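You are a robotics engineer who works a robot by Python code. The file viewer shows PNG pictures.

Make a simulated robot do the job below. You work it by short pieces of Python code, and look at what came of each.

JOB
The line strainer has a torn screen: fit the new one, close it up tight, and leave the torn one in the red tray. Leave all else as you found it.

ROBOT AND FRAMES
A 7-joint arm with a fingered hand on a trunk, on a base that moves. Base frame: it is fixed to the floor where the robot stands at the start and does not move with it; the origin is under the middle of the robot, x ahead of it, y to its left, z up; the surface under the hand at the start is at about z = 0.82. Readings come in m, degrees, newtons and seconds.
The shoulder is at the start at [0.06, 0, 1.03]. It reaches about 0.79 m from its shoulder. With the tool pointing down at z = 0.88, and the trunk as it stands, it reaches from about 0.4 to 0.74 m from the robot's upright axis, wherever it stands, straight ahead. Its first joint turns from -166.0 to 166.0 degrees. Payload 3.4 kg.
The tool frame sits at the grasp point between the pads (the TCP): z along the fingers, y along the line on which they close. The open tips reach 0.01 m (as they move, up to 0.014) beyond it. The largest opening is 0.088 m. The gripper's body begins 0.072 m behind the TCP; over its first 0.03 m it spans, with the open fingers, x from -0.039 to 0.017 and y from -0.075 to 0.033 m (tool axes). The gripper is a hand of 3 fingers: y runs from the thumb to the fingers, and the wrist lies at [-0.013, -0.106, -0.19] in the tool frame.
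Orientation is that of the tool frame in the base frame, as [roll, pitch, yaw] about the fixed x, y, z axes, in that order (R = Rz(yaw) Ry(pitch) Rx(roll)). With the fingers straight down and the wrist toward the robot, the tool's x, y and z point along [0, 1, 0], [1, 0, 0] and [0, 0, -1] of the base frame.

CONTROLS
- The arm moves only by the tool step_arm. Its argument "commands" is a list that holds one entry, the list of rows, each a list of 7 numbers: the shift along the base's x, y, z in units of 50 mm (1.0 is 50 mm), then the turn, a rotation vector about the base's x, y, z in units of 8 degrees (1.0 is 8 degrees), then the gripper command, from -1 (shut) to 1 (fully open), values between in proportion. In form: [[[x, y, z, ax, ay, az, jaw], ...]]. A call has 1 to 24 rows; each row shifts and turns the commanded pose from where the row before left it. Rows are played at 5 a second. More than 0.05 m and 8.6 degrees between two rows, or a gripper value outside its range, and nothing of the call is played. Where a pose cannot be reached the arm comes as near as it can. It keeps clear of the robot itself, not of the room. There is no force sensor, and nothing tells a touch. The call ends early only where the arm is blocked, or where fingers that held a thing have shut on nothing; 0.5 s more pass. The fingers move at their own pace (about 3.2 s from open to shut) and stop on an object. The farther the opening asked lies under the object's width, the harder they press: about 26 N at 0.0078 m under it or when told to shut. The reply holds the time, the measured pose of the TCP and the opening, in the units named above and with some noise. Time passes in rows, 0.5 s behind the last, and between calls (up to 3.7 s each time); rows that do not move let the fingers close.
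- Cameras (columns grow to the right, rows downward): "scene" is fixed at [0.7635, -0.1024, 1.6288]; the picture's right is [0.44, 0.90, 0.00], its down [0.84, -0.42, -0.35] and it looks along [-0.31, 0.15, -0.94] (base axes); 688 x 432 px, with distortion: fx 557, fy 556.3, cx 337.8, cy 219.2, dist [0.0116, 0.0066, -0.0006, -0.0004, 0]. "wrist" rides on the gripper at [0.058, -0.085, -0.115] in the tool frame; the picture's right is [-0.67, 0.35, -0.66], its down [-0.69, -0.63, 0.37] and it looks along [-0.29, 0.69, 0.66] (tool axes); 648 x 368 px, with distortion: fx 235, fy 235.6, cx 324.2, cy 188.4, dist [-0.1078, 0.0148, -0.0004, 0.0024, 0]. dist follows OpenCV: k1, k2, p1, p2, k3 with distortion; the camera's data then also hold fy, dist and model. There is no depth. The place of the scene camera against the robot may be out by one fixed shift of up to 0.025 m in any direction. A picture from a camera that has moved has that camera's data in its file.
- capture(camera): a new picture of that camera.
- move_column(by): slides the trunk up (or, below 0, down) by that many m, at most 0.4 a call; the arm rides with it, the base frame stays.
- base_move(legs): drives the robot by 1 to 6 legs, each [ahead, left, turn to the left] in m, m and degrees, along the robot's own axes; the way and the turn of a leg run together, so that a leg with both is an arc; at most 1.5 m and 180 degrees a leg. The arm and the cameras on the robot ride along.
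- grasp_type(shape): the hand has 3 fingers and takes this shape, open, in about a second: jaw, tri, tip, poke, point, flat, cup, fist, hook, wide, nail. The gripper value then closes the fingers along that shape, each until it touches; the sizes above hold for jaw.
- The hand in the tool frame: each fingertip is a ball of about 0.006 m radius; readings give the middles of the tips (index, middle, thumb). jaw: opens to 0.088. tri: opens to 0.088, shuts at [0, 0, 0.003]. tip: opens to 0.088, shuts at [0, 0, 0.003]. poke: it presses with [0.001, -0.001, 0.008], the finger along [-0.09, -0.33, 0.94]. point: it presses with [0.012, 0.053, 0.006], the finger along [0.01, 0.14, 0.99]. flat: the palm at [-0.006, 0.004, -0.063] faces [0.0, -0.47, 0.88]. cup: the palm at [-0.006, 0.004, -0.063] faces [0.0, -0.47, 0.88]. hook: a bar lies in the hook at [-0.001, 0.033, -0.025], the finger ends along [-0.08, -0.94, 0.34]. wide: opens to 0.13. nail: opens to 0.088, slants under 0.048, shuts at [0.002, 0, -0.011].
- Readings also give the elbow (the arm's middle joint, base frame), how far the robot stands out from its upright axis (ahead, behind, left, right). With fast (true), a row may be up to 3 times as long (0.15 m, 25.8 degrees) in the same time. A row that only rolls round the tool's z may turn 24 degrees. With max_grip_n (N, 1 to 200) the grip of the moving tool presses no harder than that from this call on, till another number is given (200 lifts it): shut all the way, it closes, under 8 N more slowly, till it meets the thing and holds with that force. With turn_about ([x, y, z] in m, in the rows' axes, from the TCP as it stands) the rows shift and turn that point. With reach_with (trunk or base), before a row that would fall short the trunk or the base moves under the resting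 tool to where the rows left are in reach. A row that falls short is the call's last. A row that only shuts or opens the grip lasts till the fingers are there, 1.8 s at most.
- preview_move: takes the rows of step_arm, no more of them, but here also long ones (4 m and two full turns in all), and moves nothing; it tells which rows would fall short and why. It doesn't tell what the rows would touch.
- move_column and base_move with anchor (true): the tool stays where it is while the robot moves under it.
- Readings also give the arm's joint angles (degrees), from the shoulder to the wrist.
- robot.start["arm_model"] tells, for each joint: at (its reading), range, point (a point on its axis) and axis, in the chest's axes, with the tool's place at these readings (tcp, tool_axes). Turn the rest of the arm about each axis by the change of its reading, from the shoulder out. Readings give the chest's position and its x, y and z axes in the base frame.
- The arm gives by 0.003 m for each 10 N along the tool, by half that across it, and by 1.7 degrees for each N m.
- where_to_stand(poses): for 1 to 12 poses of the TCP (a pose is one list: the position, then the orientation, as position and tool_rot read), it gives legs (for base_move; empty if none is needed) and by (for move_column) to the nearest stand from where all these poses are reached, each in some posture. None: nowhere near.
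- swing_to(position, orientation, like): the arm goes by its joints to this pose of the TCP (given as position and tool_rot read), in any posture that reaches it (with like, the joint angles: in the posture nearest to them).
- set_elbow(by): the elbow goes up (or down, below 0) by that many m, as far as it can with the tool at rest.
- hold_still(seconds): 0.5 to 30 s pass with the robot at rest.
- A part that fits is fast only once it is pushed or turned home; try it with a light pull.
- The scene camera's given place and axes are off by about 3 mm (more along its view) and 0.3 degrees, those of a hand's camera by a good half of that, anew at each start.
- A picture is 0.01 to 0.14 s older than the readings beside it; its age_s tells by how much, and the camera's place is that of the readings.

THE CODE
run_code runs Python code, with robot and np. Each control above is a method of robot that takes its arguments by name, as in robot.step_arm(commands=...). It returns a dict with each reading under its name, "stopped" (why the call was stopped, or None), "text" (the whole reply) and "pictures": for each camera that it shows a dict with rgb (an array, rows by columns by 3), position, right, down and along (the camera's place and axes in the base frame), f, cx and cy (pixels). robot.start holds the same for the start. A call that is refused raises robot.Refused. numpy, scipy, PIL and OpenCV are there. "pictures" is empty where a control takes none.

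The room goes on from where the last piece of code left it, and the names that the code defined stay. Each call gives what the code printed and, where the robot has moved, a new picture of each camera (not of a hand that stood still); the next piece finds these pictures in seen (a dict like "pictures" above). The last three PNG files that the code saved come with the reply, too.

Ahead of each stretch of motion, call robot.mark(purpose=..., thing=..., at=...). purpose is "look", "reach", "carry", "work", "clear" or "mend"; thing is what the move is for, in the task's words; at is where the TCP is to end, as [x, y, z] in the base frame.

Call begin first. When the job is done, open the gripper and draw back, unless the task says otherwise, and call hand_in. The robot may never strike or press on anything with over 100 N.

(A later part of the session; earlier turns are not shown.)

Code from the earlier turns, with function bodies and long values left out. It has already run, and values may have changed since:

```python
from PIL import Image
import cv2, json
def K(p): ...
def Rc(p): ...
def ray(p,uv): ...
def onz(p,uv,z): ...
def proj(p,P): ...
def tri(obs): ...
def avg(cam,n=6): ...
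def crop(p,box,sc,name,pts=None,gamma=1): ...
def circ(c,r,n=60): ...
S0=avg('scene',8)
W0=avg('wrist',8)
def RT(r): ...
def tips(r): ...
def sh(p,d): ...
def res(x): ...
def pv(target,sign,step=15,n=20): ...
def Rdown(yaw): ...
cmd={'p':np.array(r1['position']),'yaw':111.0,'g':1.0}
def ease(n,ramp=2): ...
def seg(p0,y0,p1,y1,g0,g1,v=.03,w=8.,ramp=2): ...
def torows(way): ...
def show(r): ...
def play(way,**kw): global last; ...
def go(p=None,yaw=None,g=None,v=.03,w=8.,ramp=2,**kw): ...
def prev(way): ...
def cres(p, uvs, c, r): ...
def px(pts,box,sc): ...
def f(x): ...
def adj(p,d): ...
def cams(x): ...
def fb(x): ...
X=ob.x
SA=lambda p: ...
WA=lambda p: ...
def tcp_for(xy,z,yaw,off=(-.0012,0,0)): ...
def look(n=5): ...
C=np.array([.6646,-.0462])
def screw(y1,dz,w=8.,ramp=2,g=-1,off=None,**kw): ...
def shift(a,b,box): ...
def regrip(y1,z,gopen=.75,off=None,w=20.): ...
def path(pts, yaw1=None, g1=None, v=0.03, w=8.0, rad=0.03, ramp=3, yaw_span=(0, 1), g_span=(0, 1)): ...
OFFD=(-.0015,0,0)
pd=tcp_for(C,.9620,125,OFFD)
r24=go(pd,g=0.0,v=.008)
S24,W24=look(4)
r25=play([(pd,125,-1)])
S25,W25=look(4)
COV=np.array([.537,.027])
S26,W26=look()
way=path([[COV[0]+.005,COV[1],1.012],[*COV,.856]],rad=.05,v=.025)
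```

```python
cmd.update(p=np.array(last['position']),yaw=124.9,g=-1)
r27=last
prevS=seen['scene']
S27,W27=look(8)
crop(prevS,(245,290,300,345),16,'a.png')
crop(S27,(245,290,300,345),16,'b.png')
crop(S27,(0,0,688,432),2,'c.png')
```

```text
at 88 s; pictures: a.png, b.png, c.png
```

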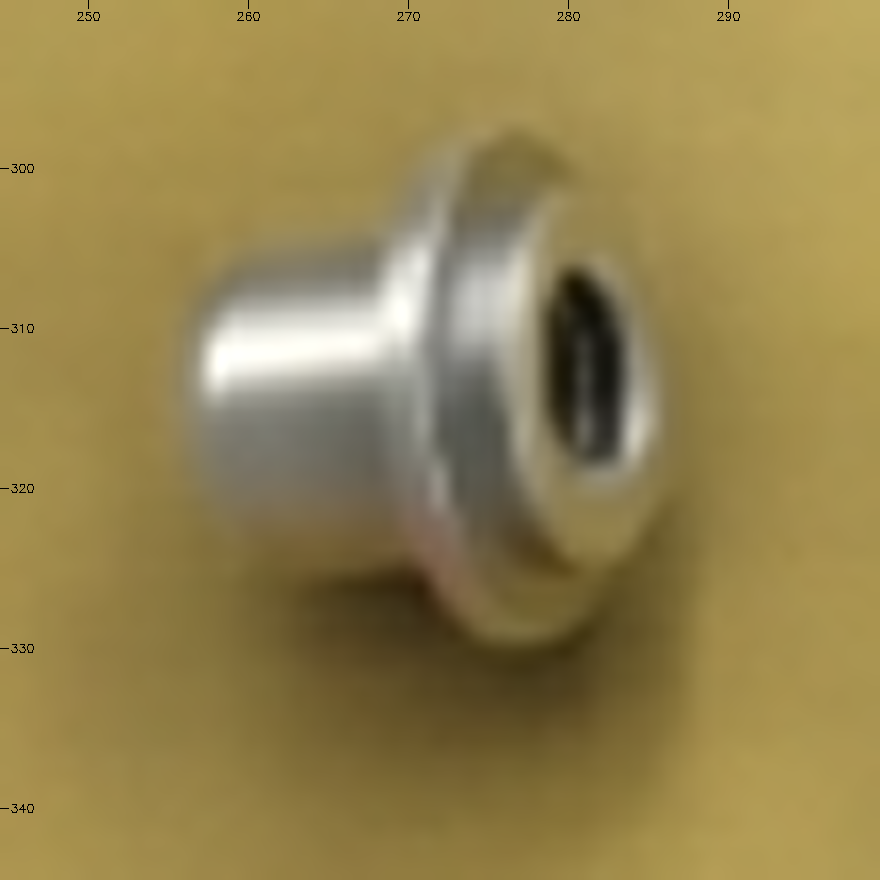

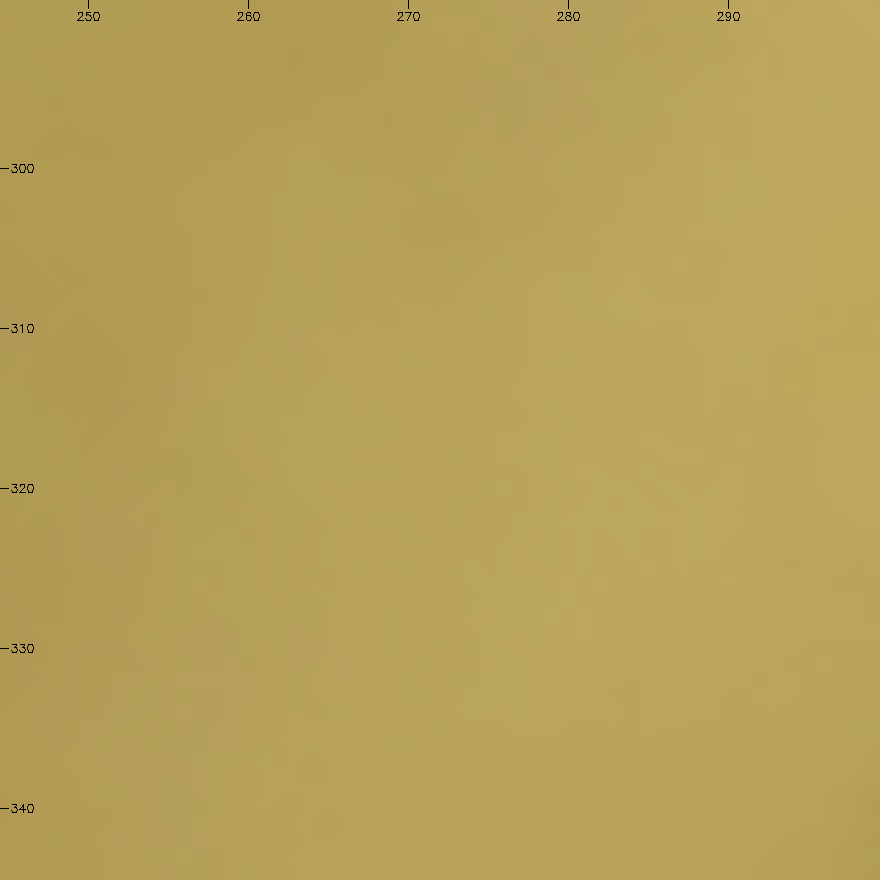

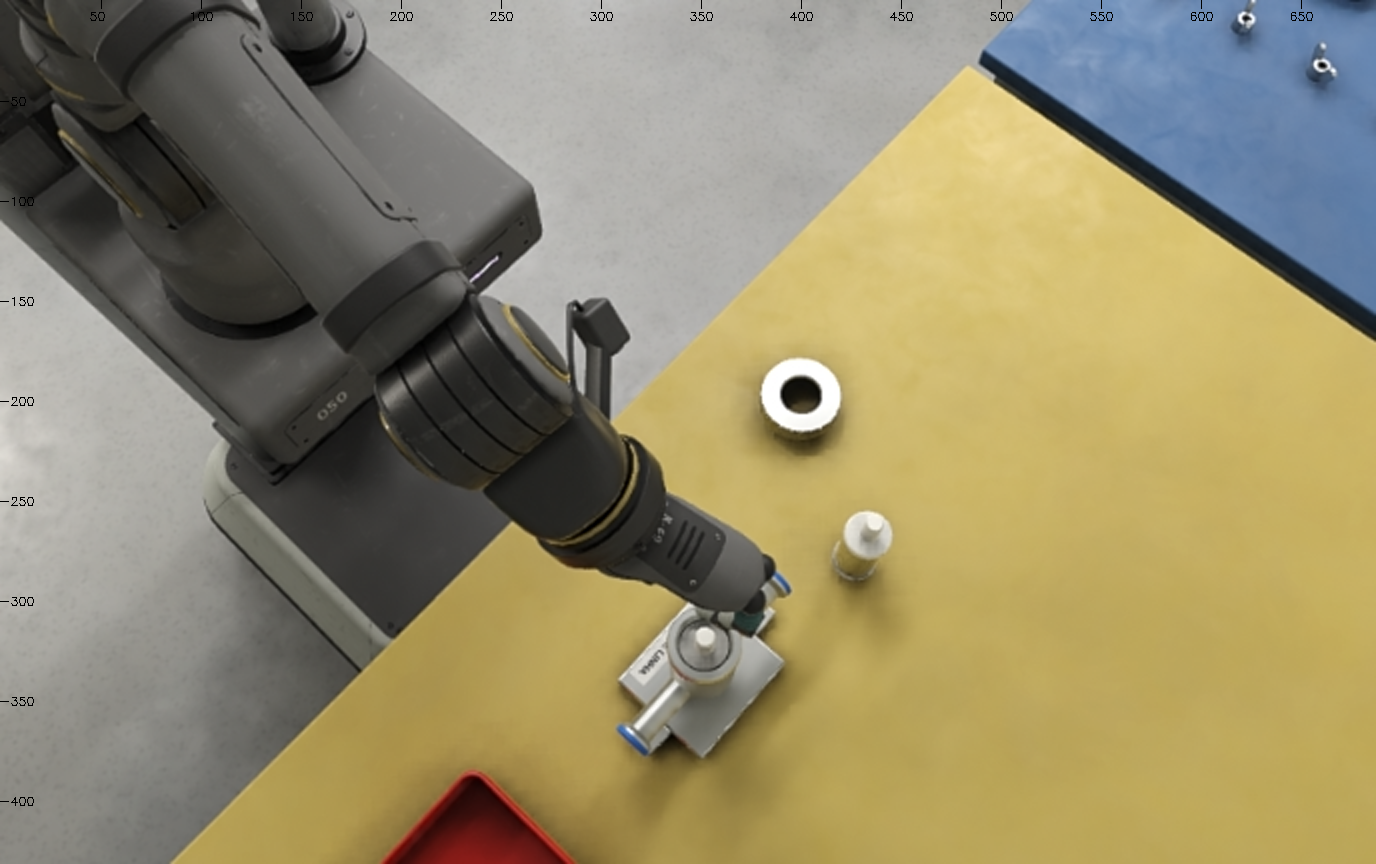

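```python
crop(W27,(0,0,648,368),2,'a.png')
d=np.abs(S27['rgb'].astype(float)-prevS['rgb']).clip(0,42)*6
Image.fromarray(d.astype(np.uint8)).resize((1376,864)).save('b.png')
crop(seen['wrist'],(0,150,400,368),3,'c.png')
print(onz(S27,(272,314),.845))
```

```text
[ 0.5923 -0.1318  0.845 ]
at 88 s; pictures: a.png, b.png, c.png
```

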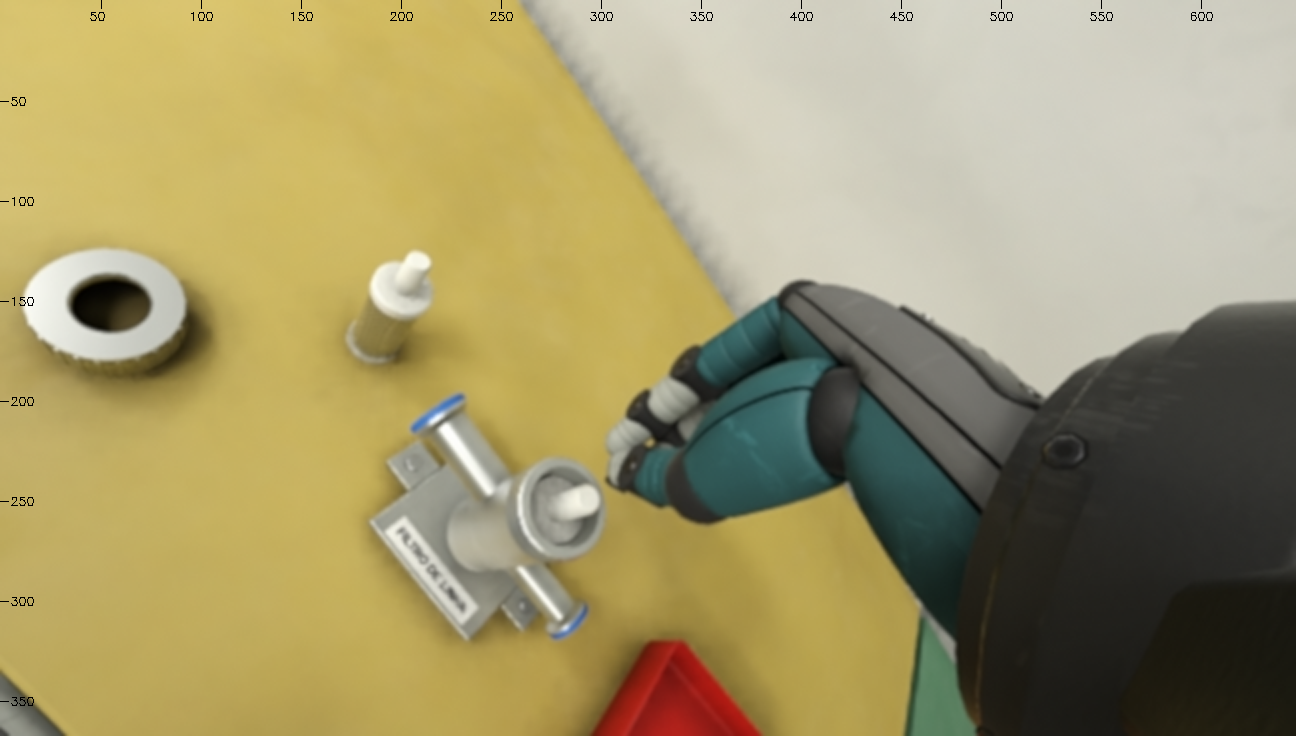

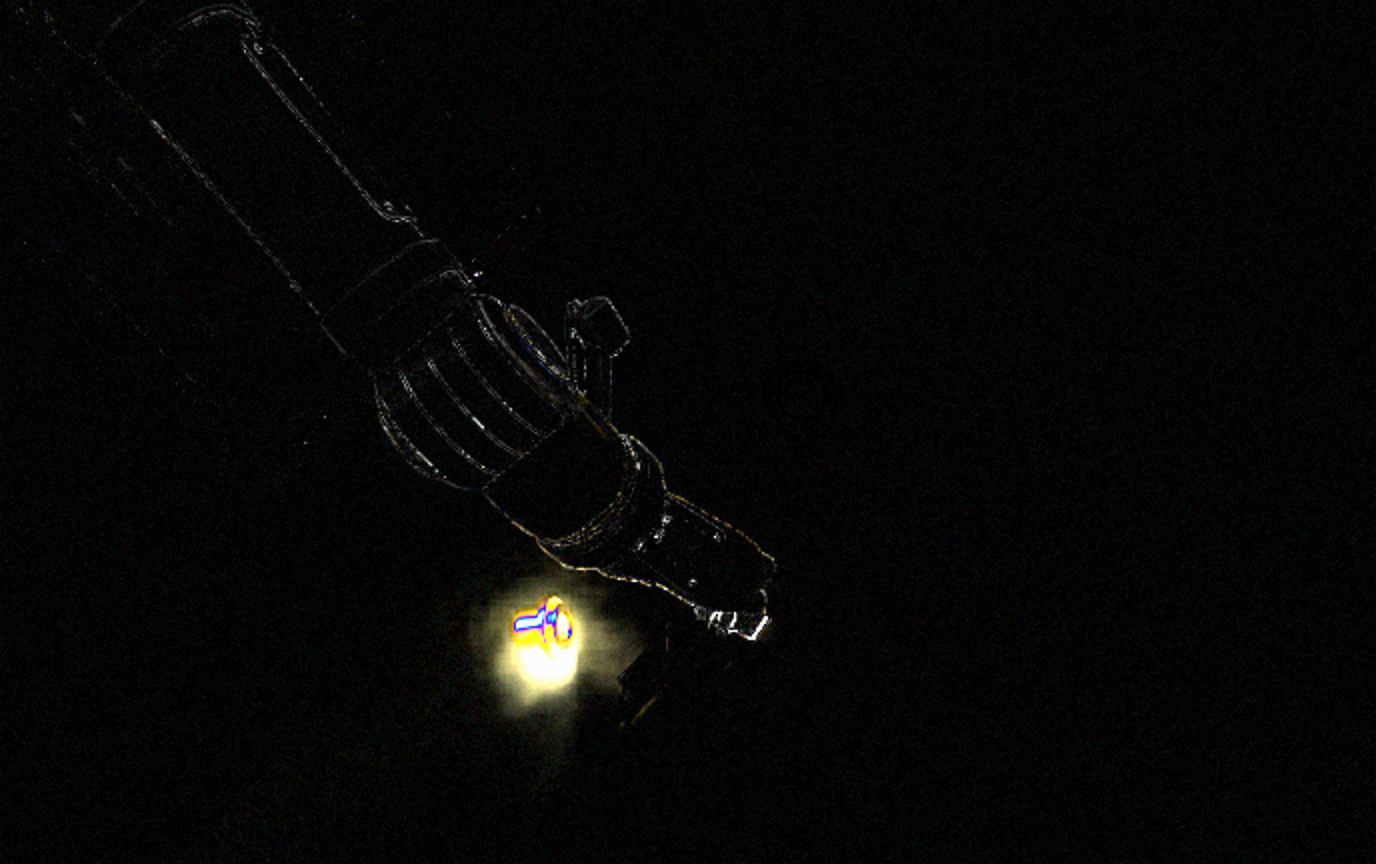

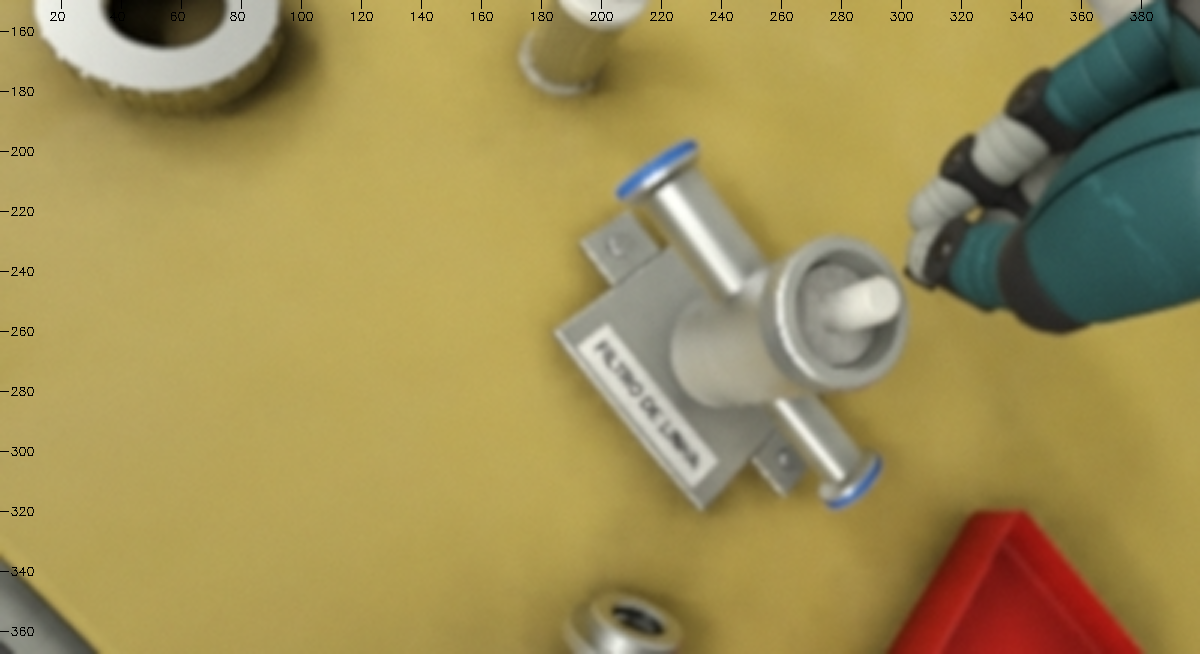

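```python
def ortho(p,z,xr,yr,res=.001):
    xs=np.arange(xr[1],xr[0],-res);ys=np.arange(yr[1],yr[0],-res)
    Y,Xx=np.meshgrid(ys,xs);P=np.c_[Xx.ravel(),Y.ravel(),np.full(Xx.size,z)]
    Q=(P-p['position'])@Rc(p).T;a=Q[:,0]/Q[:,2];b=Q[:,1]/Q[:,2];r2=a*a+b*b;k=p['dist']
    f=1+k[0]*r2+k[1]*r2*r2
    u=p['f']*(a*f+2*k[2]*a*b+k[3]*(r2+2*a*a))+p['cx'];v=p['fy']*(b*f+k[2]*(r2+2*b*b)+2*k[3]*a*b)+p['cy']
    u[Q[:,2]<=0]=-10
    im=cv2.remap(p['rgb'],u.reshape(Xx.shape).astype(np.float32),v.reshape(Xx.shape).astype(np.float32),cv2.INTER_CUBIC)
    st=.1 if (xr[1]-xr[0])>.25 else .01
    for x in np.arange(np.ceil(xr[0]/st)*st,xr[1],st): cv2.putText(im,'-%.2f'%x if False else '_%.2f'%x,(0,int((xr[1]-x)/res)),0,.4,(255,0,255),1)
    for y in np.arange(np.ceil(yr[0]/st)*st,yr[1],st): cv2.putText(im,'|%.2f'%y,(int((yr[1]-y)/res)-1,12),0,.4,(255,0,255),1)
    return im
Image.fromarray(np.hstack([ortho(S27,.84,(.3,.9),(-.45,.25)),ortho(W27,.84,(.3,.9),(-.45,.25))])).save('a.png')
Image.fromarray(np.hstack([ortho(S27,.02,(-.8,1.2),(-1.1,.9),.003),ortho(S0,.02,(-.8,1.2),(-1.1,.9),.003)])).save('b.png')
crop(W0,(0,230,500,368),3,'c.png',gamma=.7)
```

```text
at 88 s; pictures: a.png, b.png, c.png
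```

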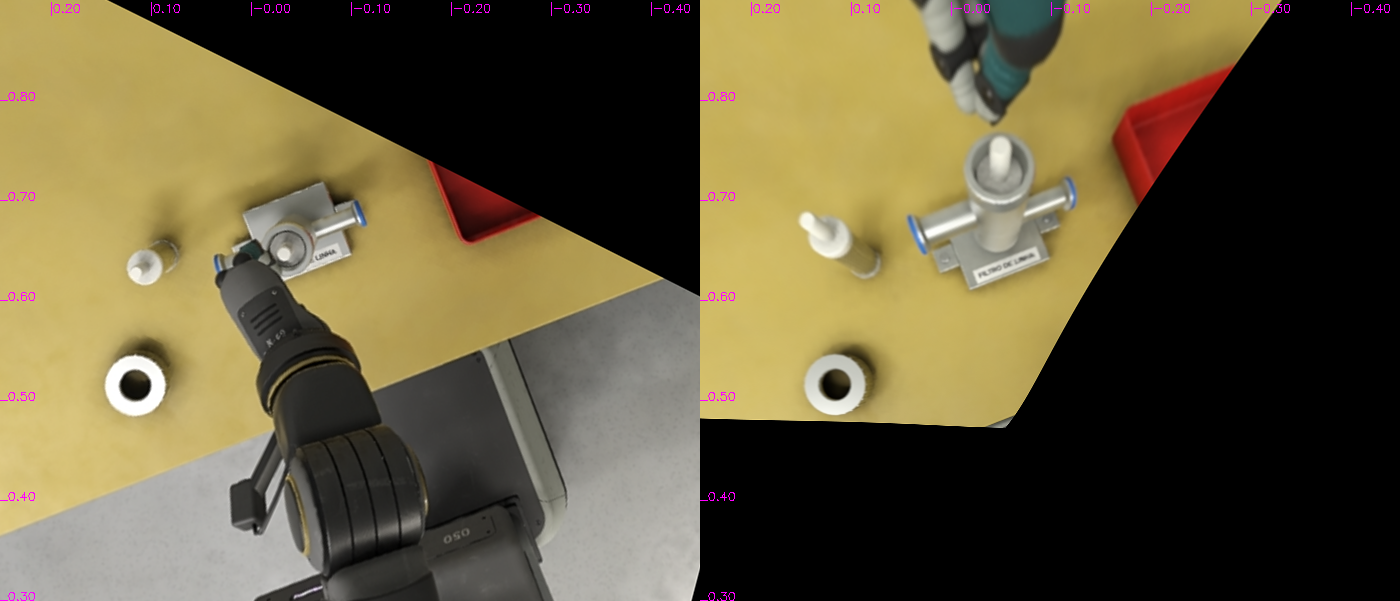

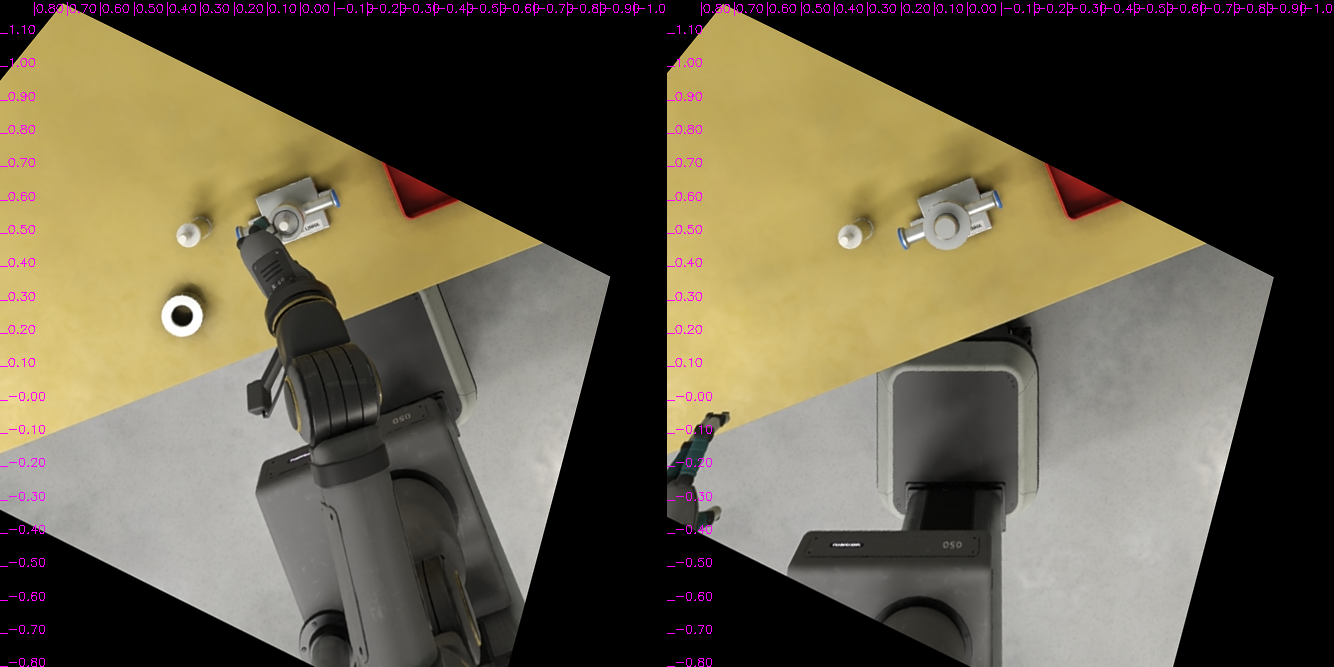

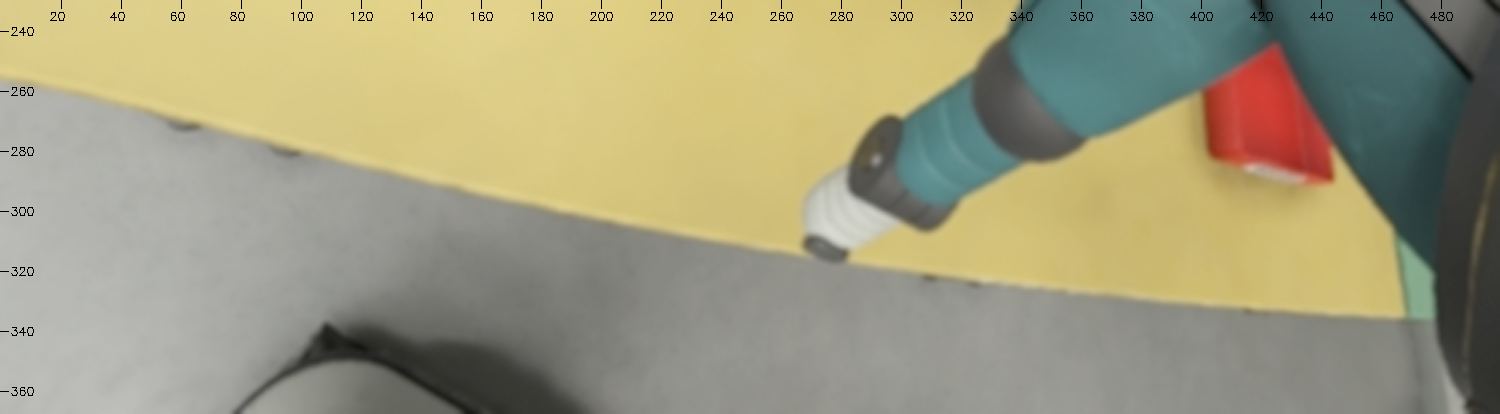

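```python
crop(W27,(245,220,315,290),13,'a.png',np.r_[circ([*C,.942],.0225),circ([*C,.942],.0175),circ([*C,.96],.0053)])
crop(S27,(325,295,380,350),16,'b.png',np.r_[circ([*C,.942],.0225),circ([*C,.942],.0175),circ([*C,.96],.0053)])
crop(W25,(155,80,230,170),10,'c.png',np.r_[circ([X[16],X[17],X[18]],.016),circ([X[16],X[17],X[19]],.016),circ([X[16],X[17],X[20]],.0055)])
```

```text
at 88 s; pictures: a.png, b.png, c.png
```

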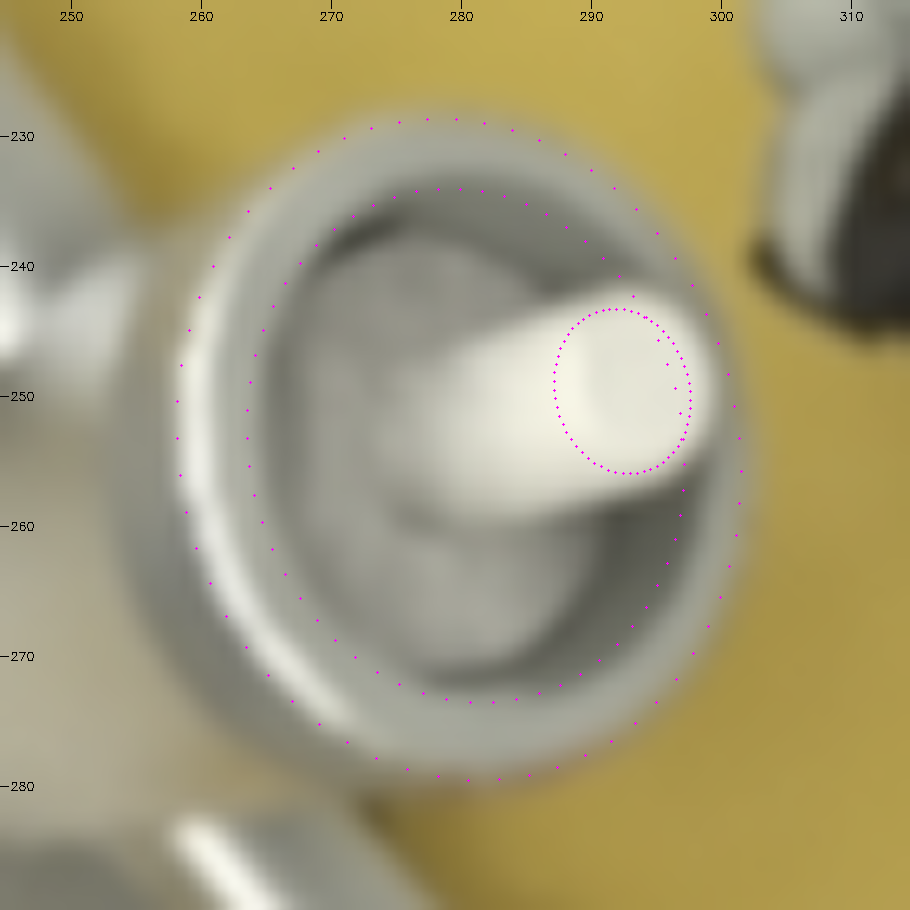

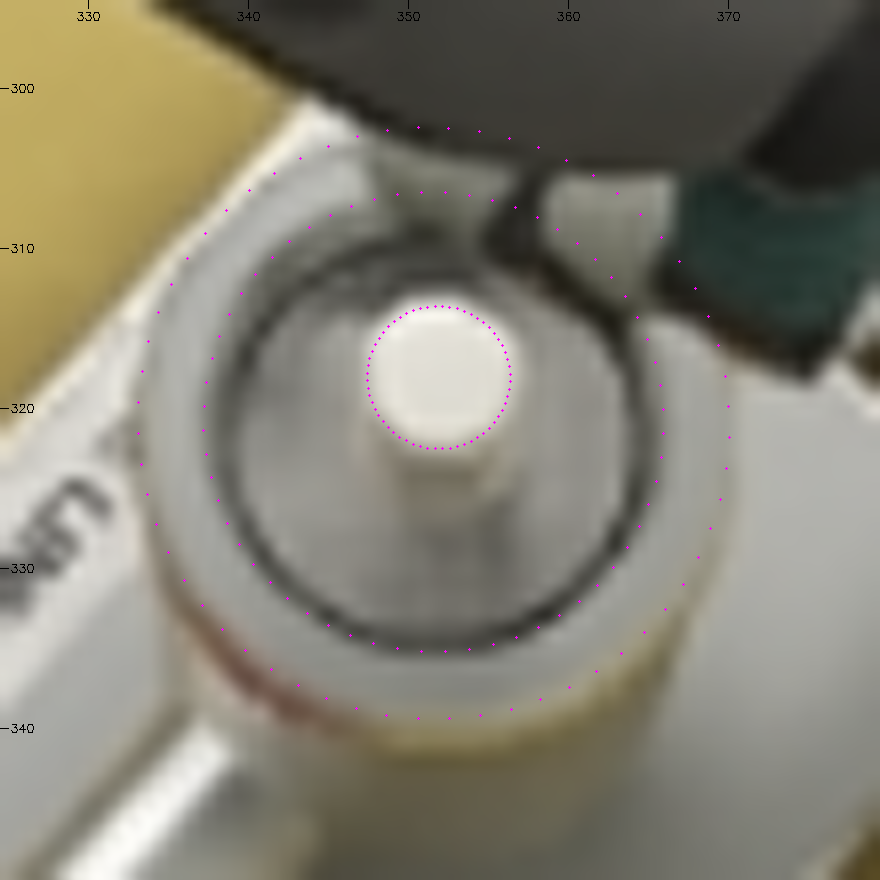

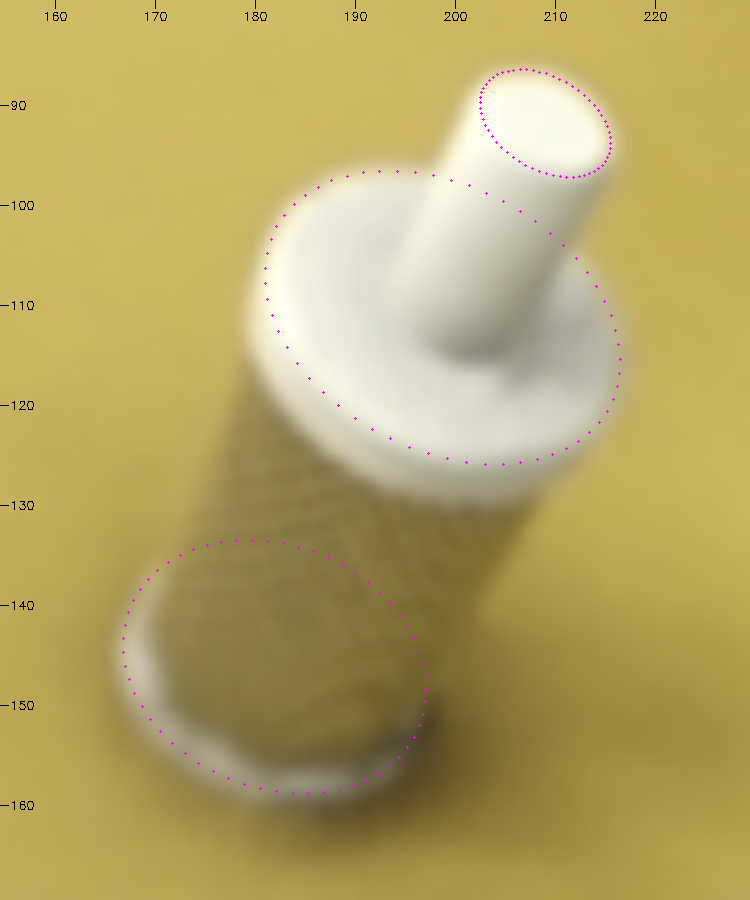

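```python
OFFS=(-.0015,0,0)
ps=tcp_for(C,.9555,125,OFFS)
robot.mark(purpose="reach",thing="torn screen",at=list(ps))
way=path([ps+[0,0,.028],ps],yaw1=125,g1=-.35,v=.009,rad=.012,g_span=(0,.3),ramp=2)
print(len(way))
r28=play(way,max_grip_n=8)
S28,W28=look(4)
crop(W28,(250,180,370,290),8,'a.png',np.r_[circ([*C,.942],.0225),circ([*C,.9615],.006),tips(r28)])
```

```text
9
{'t': 90.0, 'position': [0.6627, -0.0442, 0.9561], 'tool_rot': [179.9, 0.0, 124.9], 'opening': 0.0274, 'fingertips': [[0.0048, 0.0205, 0.0032], [-0.0092, 0.0199, 0.0026], [0.0, -0.0213, 0.0028]], 'joint angles': [3.2, 10.0, -2.9, 111.8, 29.5, 25.7, -43.0], 'stopped': None}
cmd {'p': array([ 0.6637, -0.045 ,  0.9555]), 'yaw': np.float64(125.0), 'g': np.float64(-0.35)}
at 90 s; pictures: scene, wrist, a.png
```

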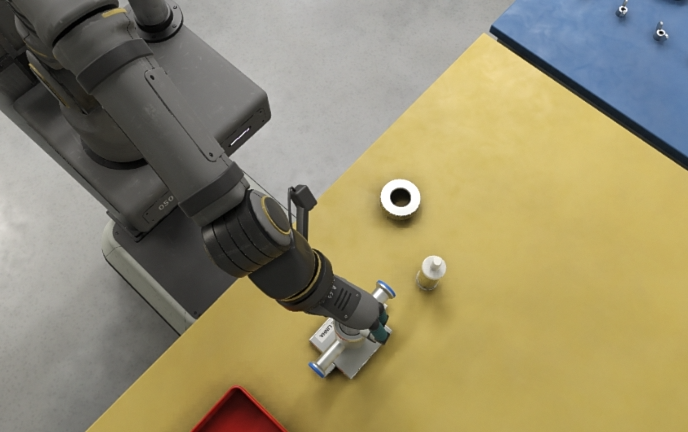

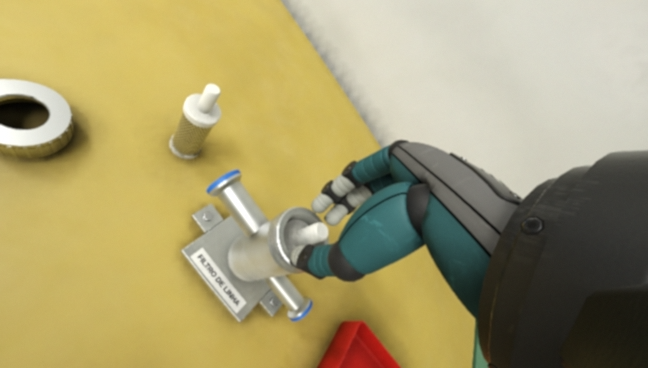

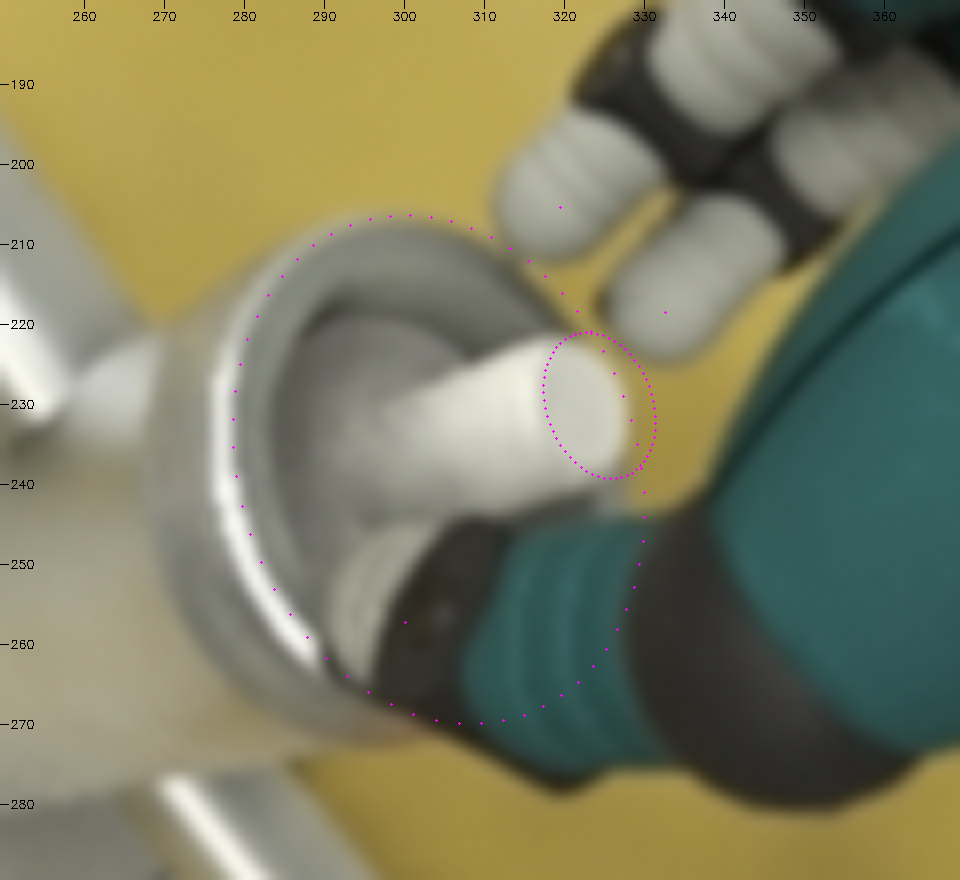

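```python
ps=ps-[0,0,.001]
r29=play([(ps,125,-.45),(ps,125,-1)],max_grip_n=8)
S29,W29=look(4)
crop(W29,(250,180,370,290),8,'a.png',np.r_[circ([*C,.942],.0225),circ([*C,.9605],.006),tips(r29)])
```

```text
{'t': 92.0, 'position': [0.6646, -0.045, 0.9548], 'tool_rot': [179.9, 0.2, 125.1], 'opening': 0.0062, 'fingertips': [[0.0052, 0.0053, 0.0029], [-0.0095, 0.0102, 0.0038], [-0.0003, -0.0091, 0.0021]], 'joint angles': [3.3, 10.2, -2.8, 111.8, 29.8, 25.5, -43.3], 'stopped': None}
cmd {'p': array([ 0.6637, -0.045 ,  0.9545]), 'yaw': 125, 'g': -1}
at 92 s; pictures: scene, wrist, a.png
```

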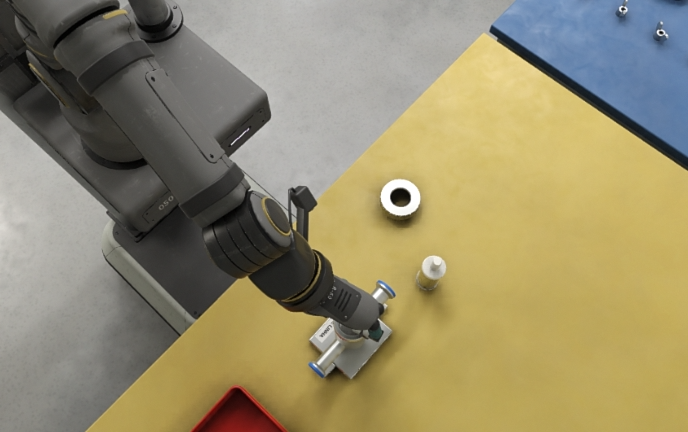

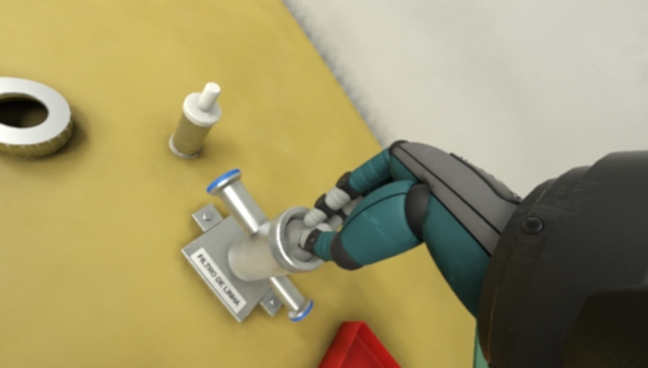

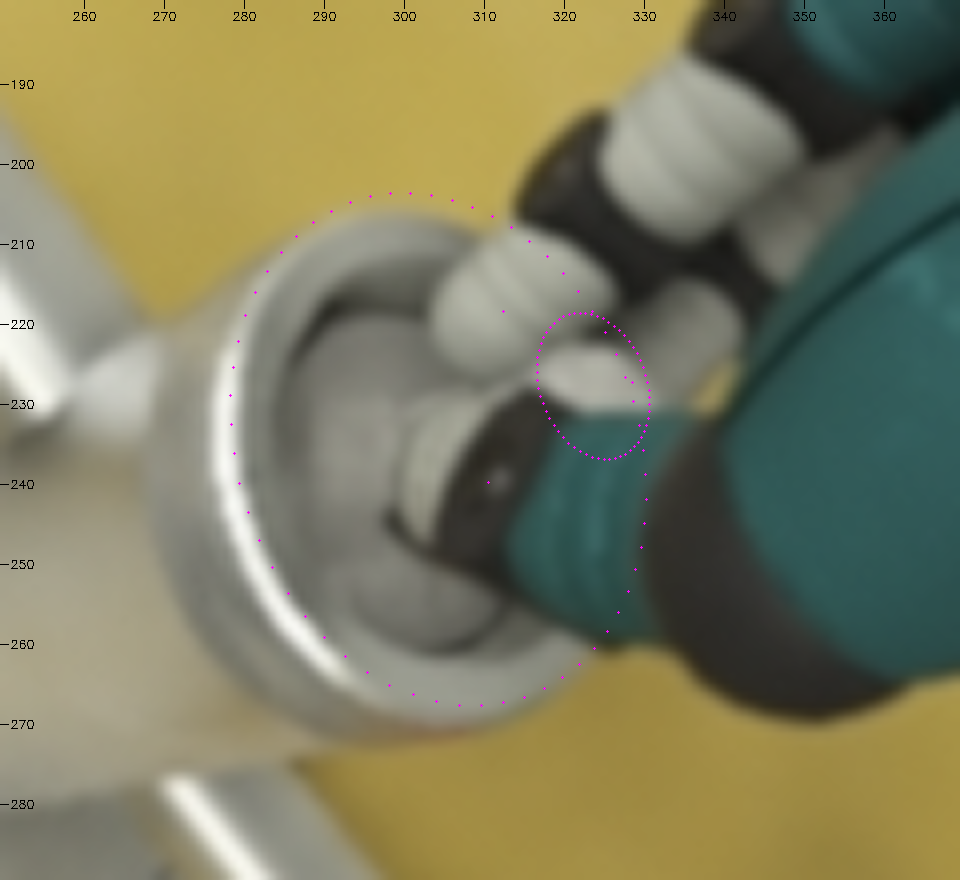

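```python
TRAY=np.array([.748,-.272])
robot.mark(purpose="carry",thing="torn screen",at=[*TRAY,.917])
way=[(ps+[0,0,dz],125,-1) for dz in (.002,.005,.009,.014,.019,.023,.025)]
r30=play(way)
S30,W30=look(4)
crop(W30,(230,180,370,290),7,'a.png',np.r_[circ([*C,.942],.0225),circ([*C,.9605+.025],.006),circ([*C,.933+.025],.016),tips(r30)])
```

```text
{'t': 93.9, 'position': [0.6631, -0.045, 0.9794], 'tool_rot': [179.9, 0.1, 125.1], 'opening': 0.0032, 'fingertips': [[0.0057, 0.0046, 0.003], [-0.0095, 0.0102, 0.0038], [0.0002, -0.0078, 0.0017]], 'joint angles': [2.4, 8.0, -3.8, 109.6, 26.0, 29.5, -39.0], 'stopped': None}
cmd {'p': array([ 0.6637, -0.045 ,  0.9795]), 'yaw': 125, 'g': -1}
at 94 s; pictures: scene, wrist, a.png
```

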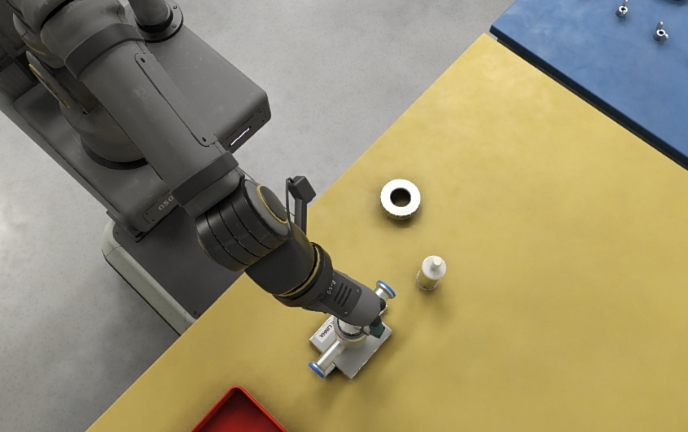

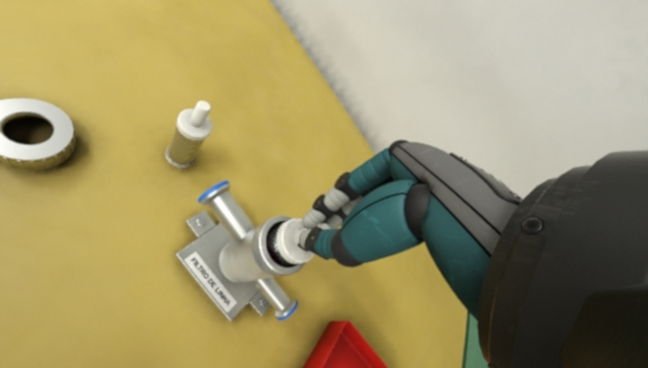

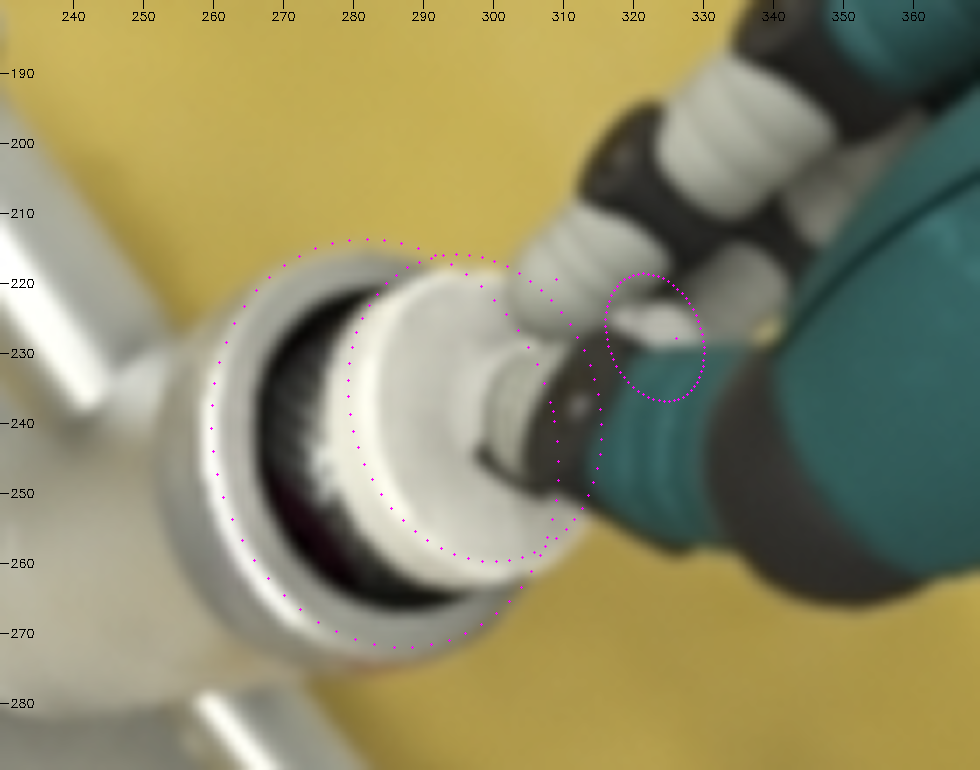

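```python
way=[(ps+[0,0,dz],125,-1) for dz in (.028,.034,.041,.048,.055,.061,.064)]
r31=play(way)
S31,W31=look(4)
print('disc',shift(W30,W31,(278,218,300,262)),'thumb',shift(W30,W31,(298,228,335,262)),'index',shift(W30,W31,(303,195,335,226)),'mid',shift(W30,W31,(328,200,348,228)))
crop(W31,(230,180,370,290),7,'a.png',np.r_[circ([*C,.942],.0225),circ([*C,.9605+.064],.006),circ([*C,.933+.064],.016),tips(r31)])
```

```text
{'t': 95.8, 'position': [0.6635, -0.045, 1.0183], 'tool_rot': [179.9, 0.2, 125.1], 'opening': 0.0031, 'fingertips': [[0.0048, 0.0052, 0.0027], [-0.0095, 0.0102, 0.0038], [0.0002, -0.0078, 0.0017]], 'joint angles': [1.6, 5.3, -4.6, 105.4, 21.4, 35.9, -33.8], 'stopped': None}
cmd {'p': array([ 0.6637, -0.045 ,  1.0185]), 'yaw': 125, 'g': -1}
disc (array([-0.3 , -0.15]), 0.909) thumb (array([ 0.07, -0.2 ]), 0.998) index (array([0.6 , 0.27]), 0.996) mid (array([0.16, 0.34]), 0.994)
at 96 s; pictures: scene, wrist, a.png
```

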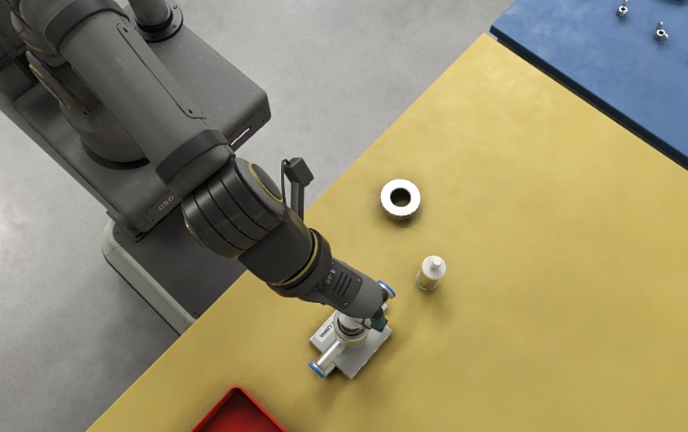

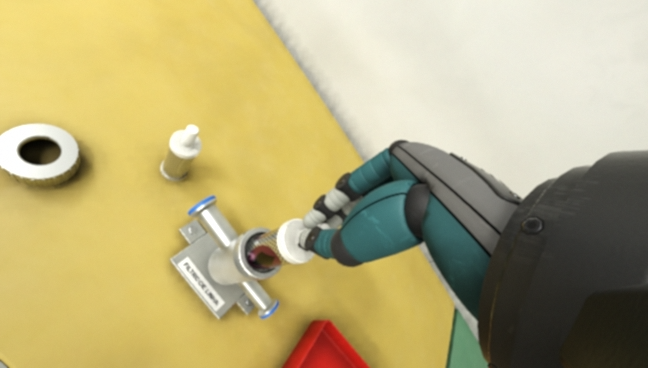

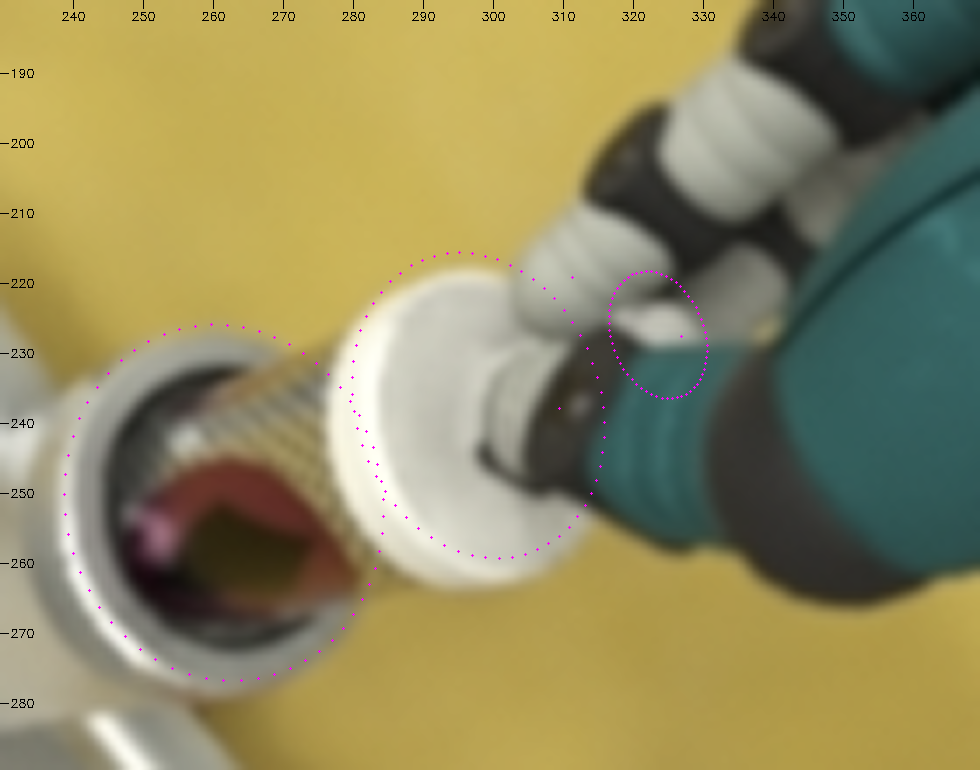

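```python
way=path([ps+[0,0,.112],[*TRAY,1.04],[*TRAY,.935]],yaw1=111,v=.02,rad=.022,yaw_span=(.15,.8))
prev(way);print(len(way))
r32=play(way)
S32,W32=look(6)
crop(W32,(150,130,400,368),4,'a.png')
crop(S32,(0,0,688,432),2,'b.png',gamma=.8)
```

```text
every row is in reach
22
{'t': 100.6, 'position': [0.7476, -0.2723, 0.9341], 'tool_rot': [179.8, -0.1, 111.1], 'opening': 0.0038, 'fingertips': [[0.0048, 0.0052, 0.0027], [-0.0088, 0.0088, 0.0027], [0.0008, -0.0079, 0.0015]], 'joint angles': [27.5, 26.5, -10.6, 93.4, 45.1, 37.5, -67.0], 'stopped': None}
cmd {'p': array([ 0.748, -0.272,  0.935]), 'yaw': np.float64(111.0), 'g': np.float64(-1.0)}
at 101 s; pictures: scene, wrist, a.png, b.png
```

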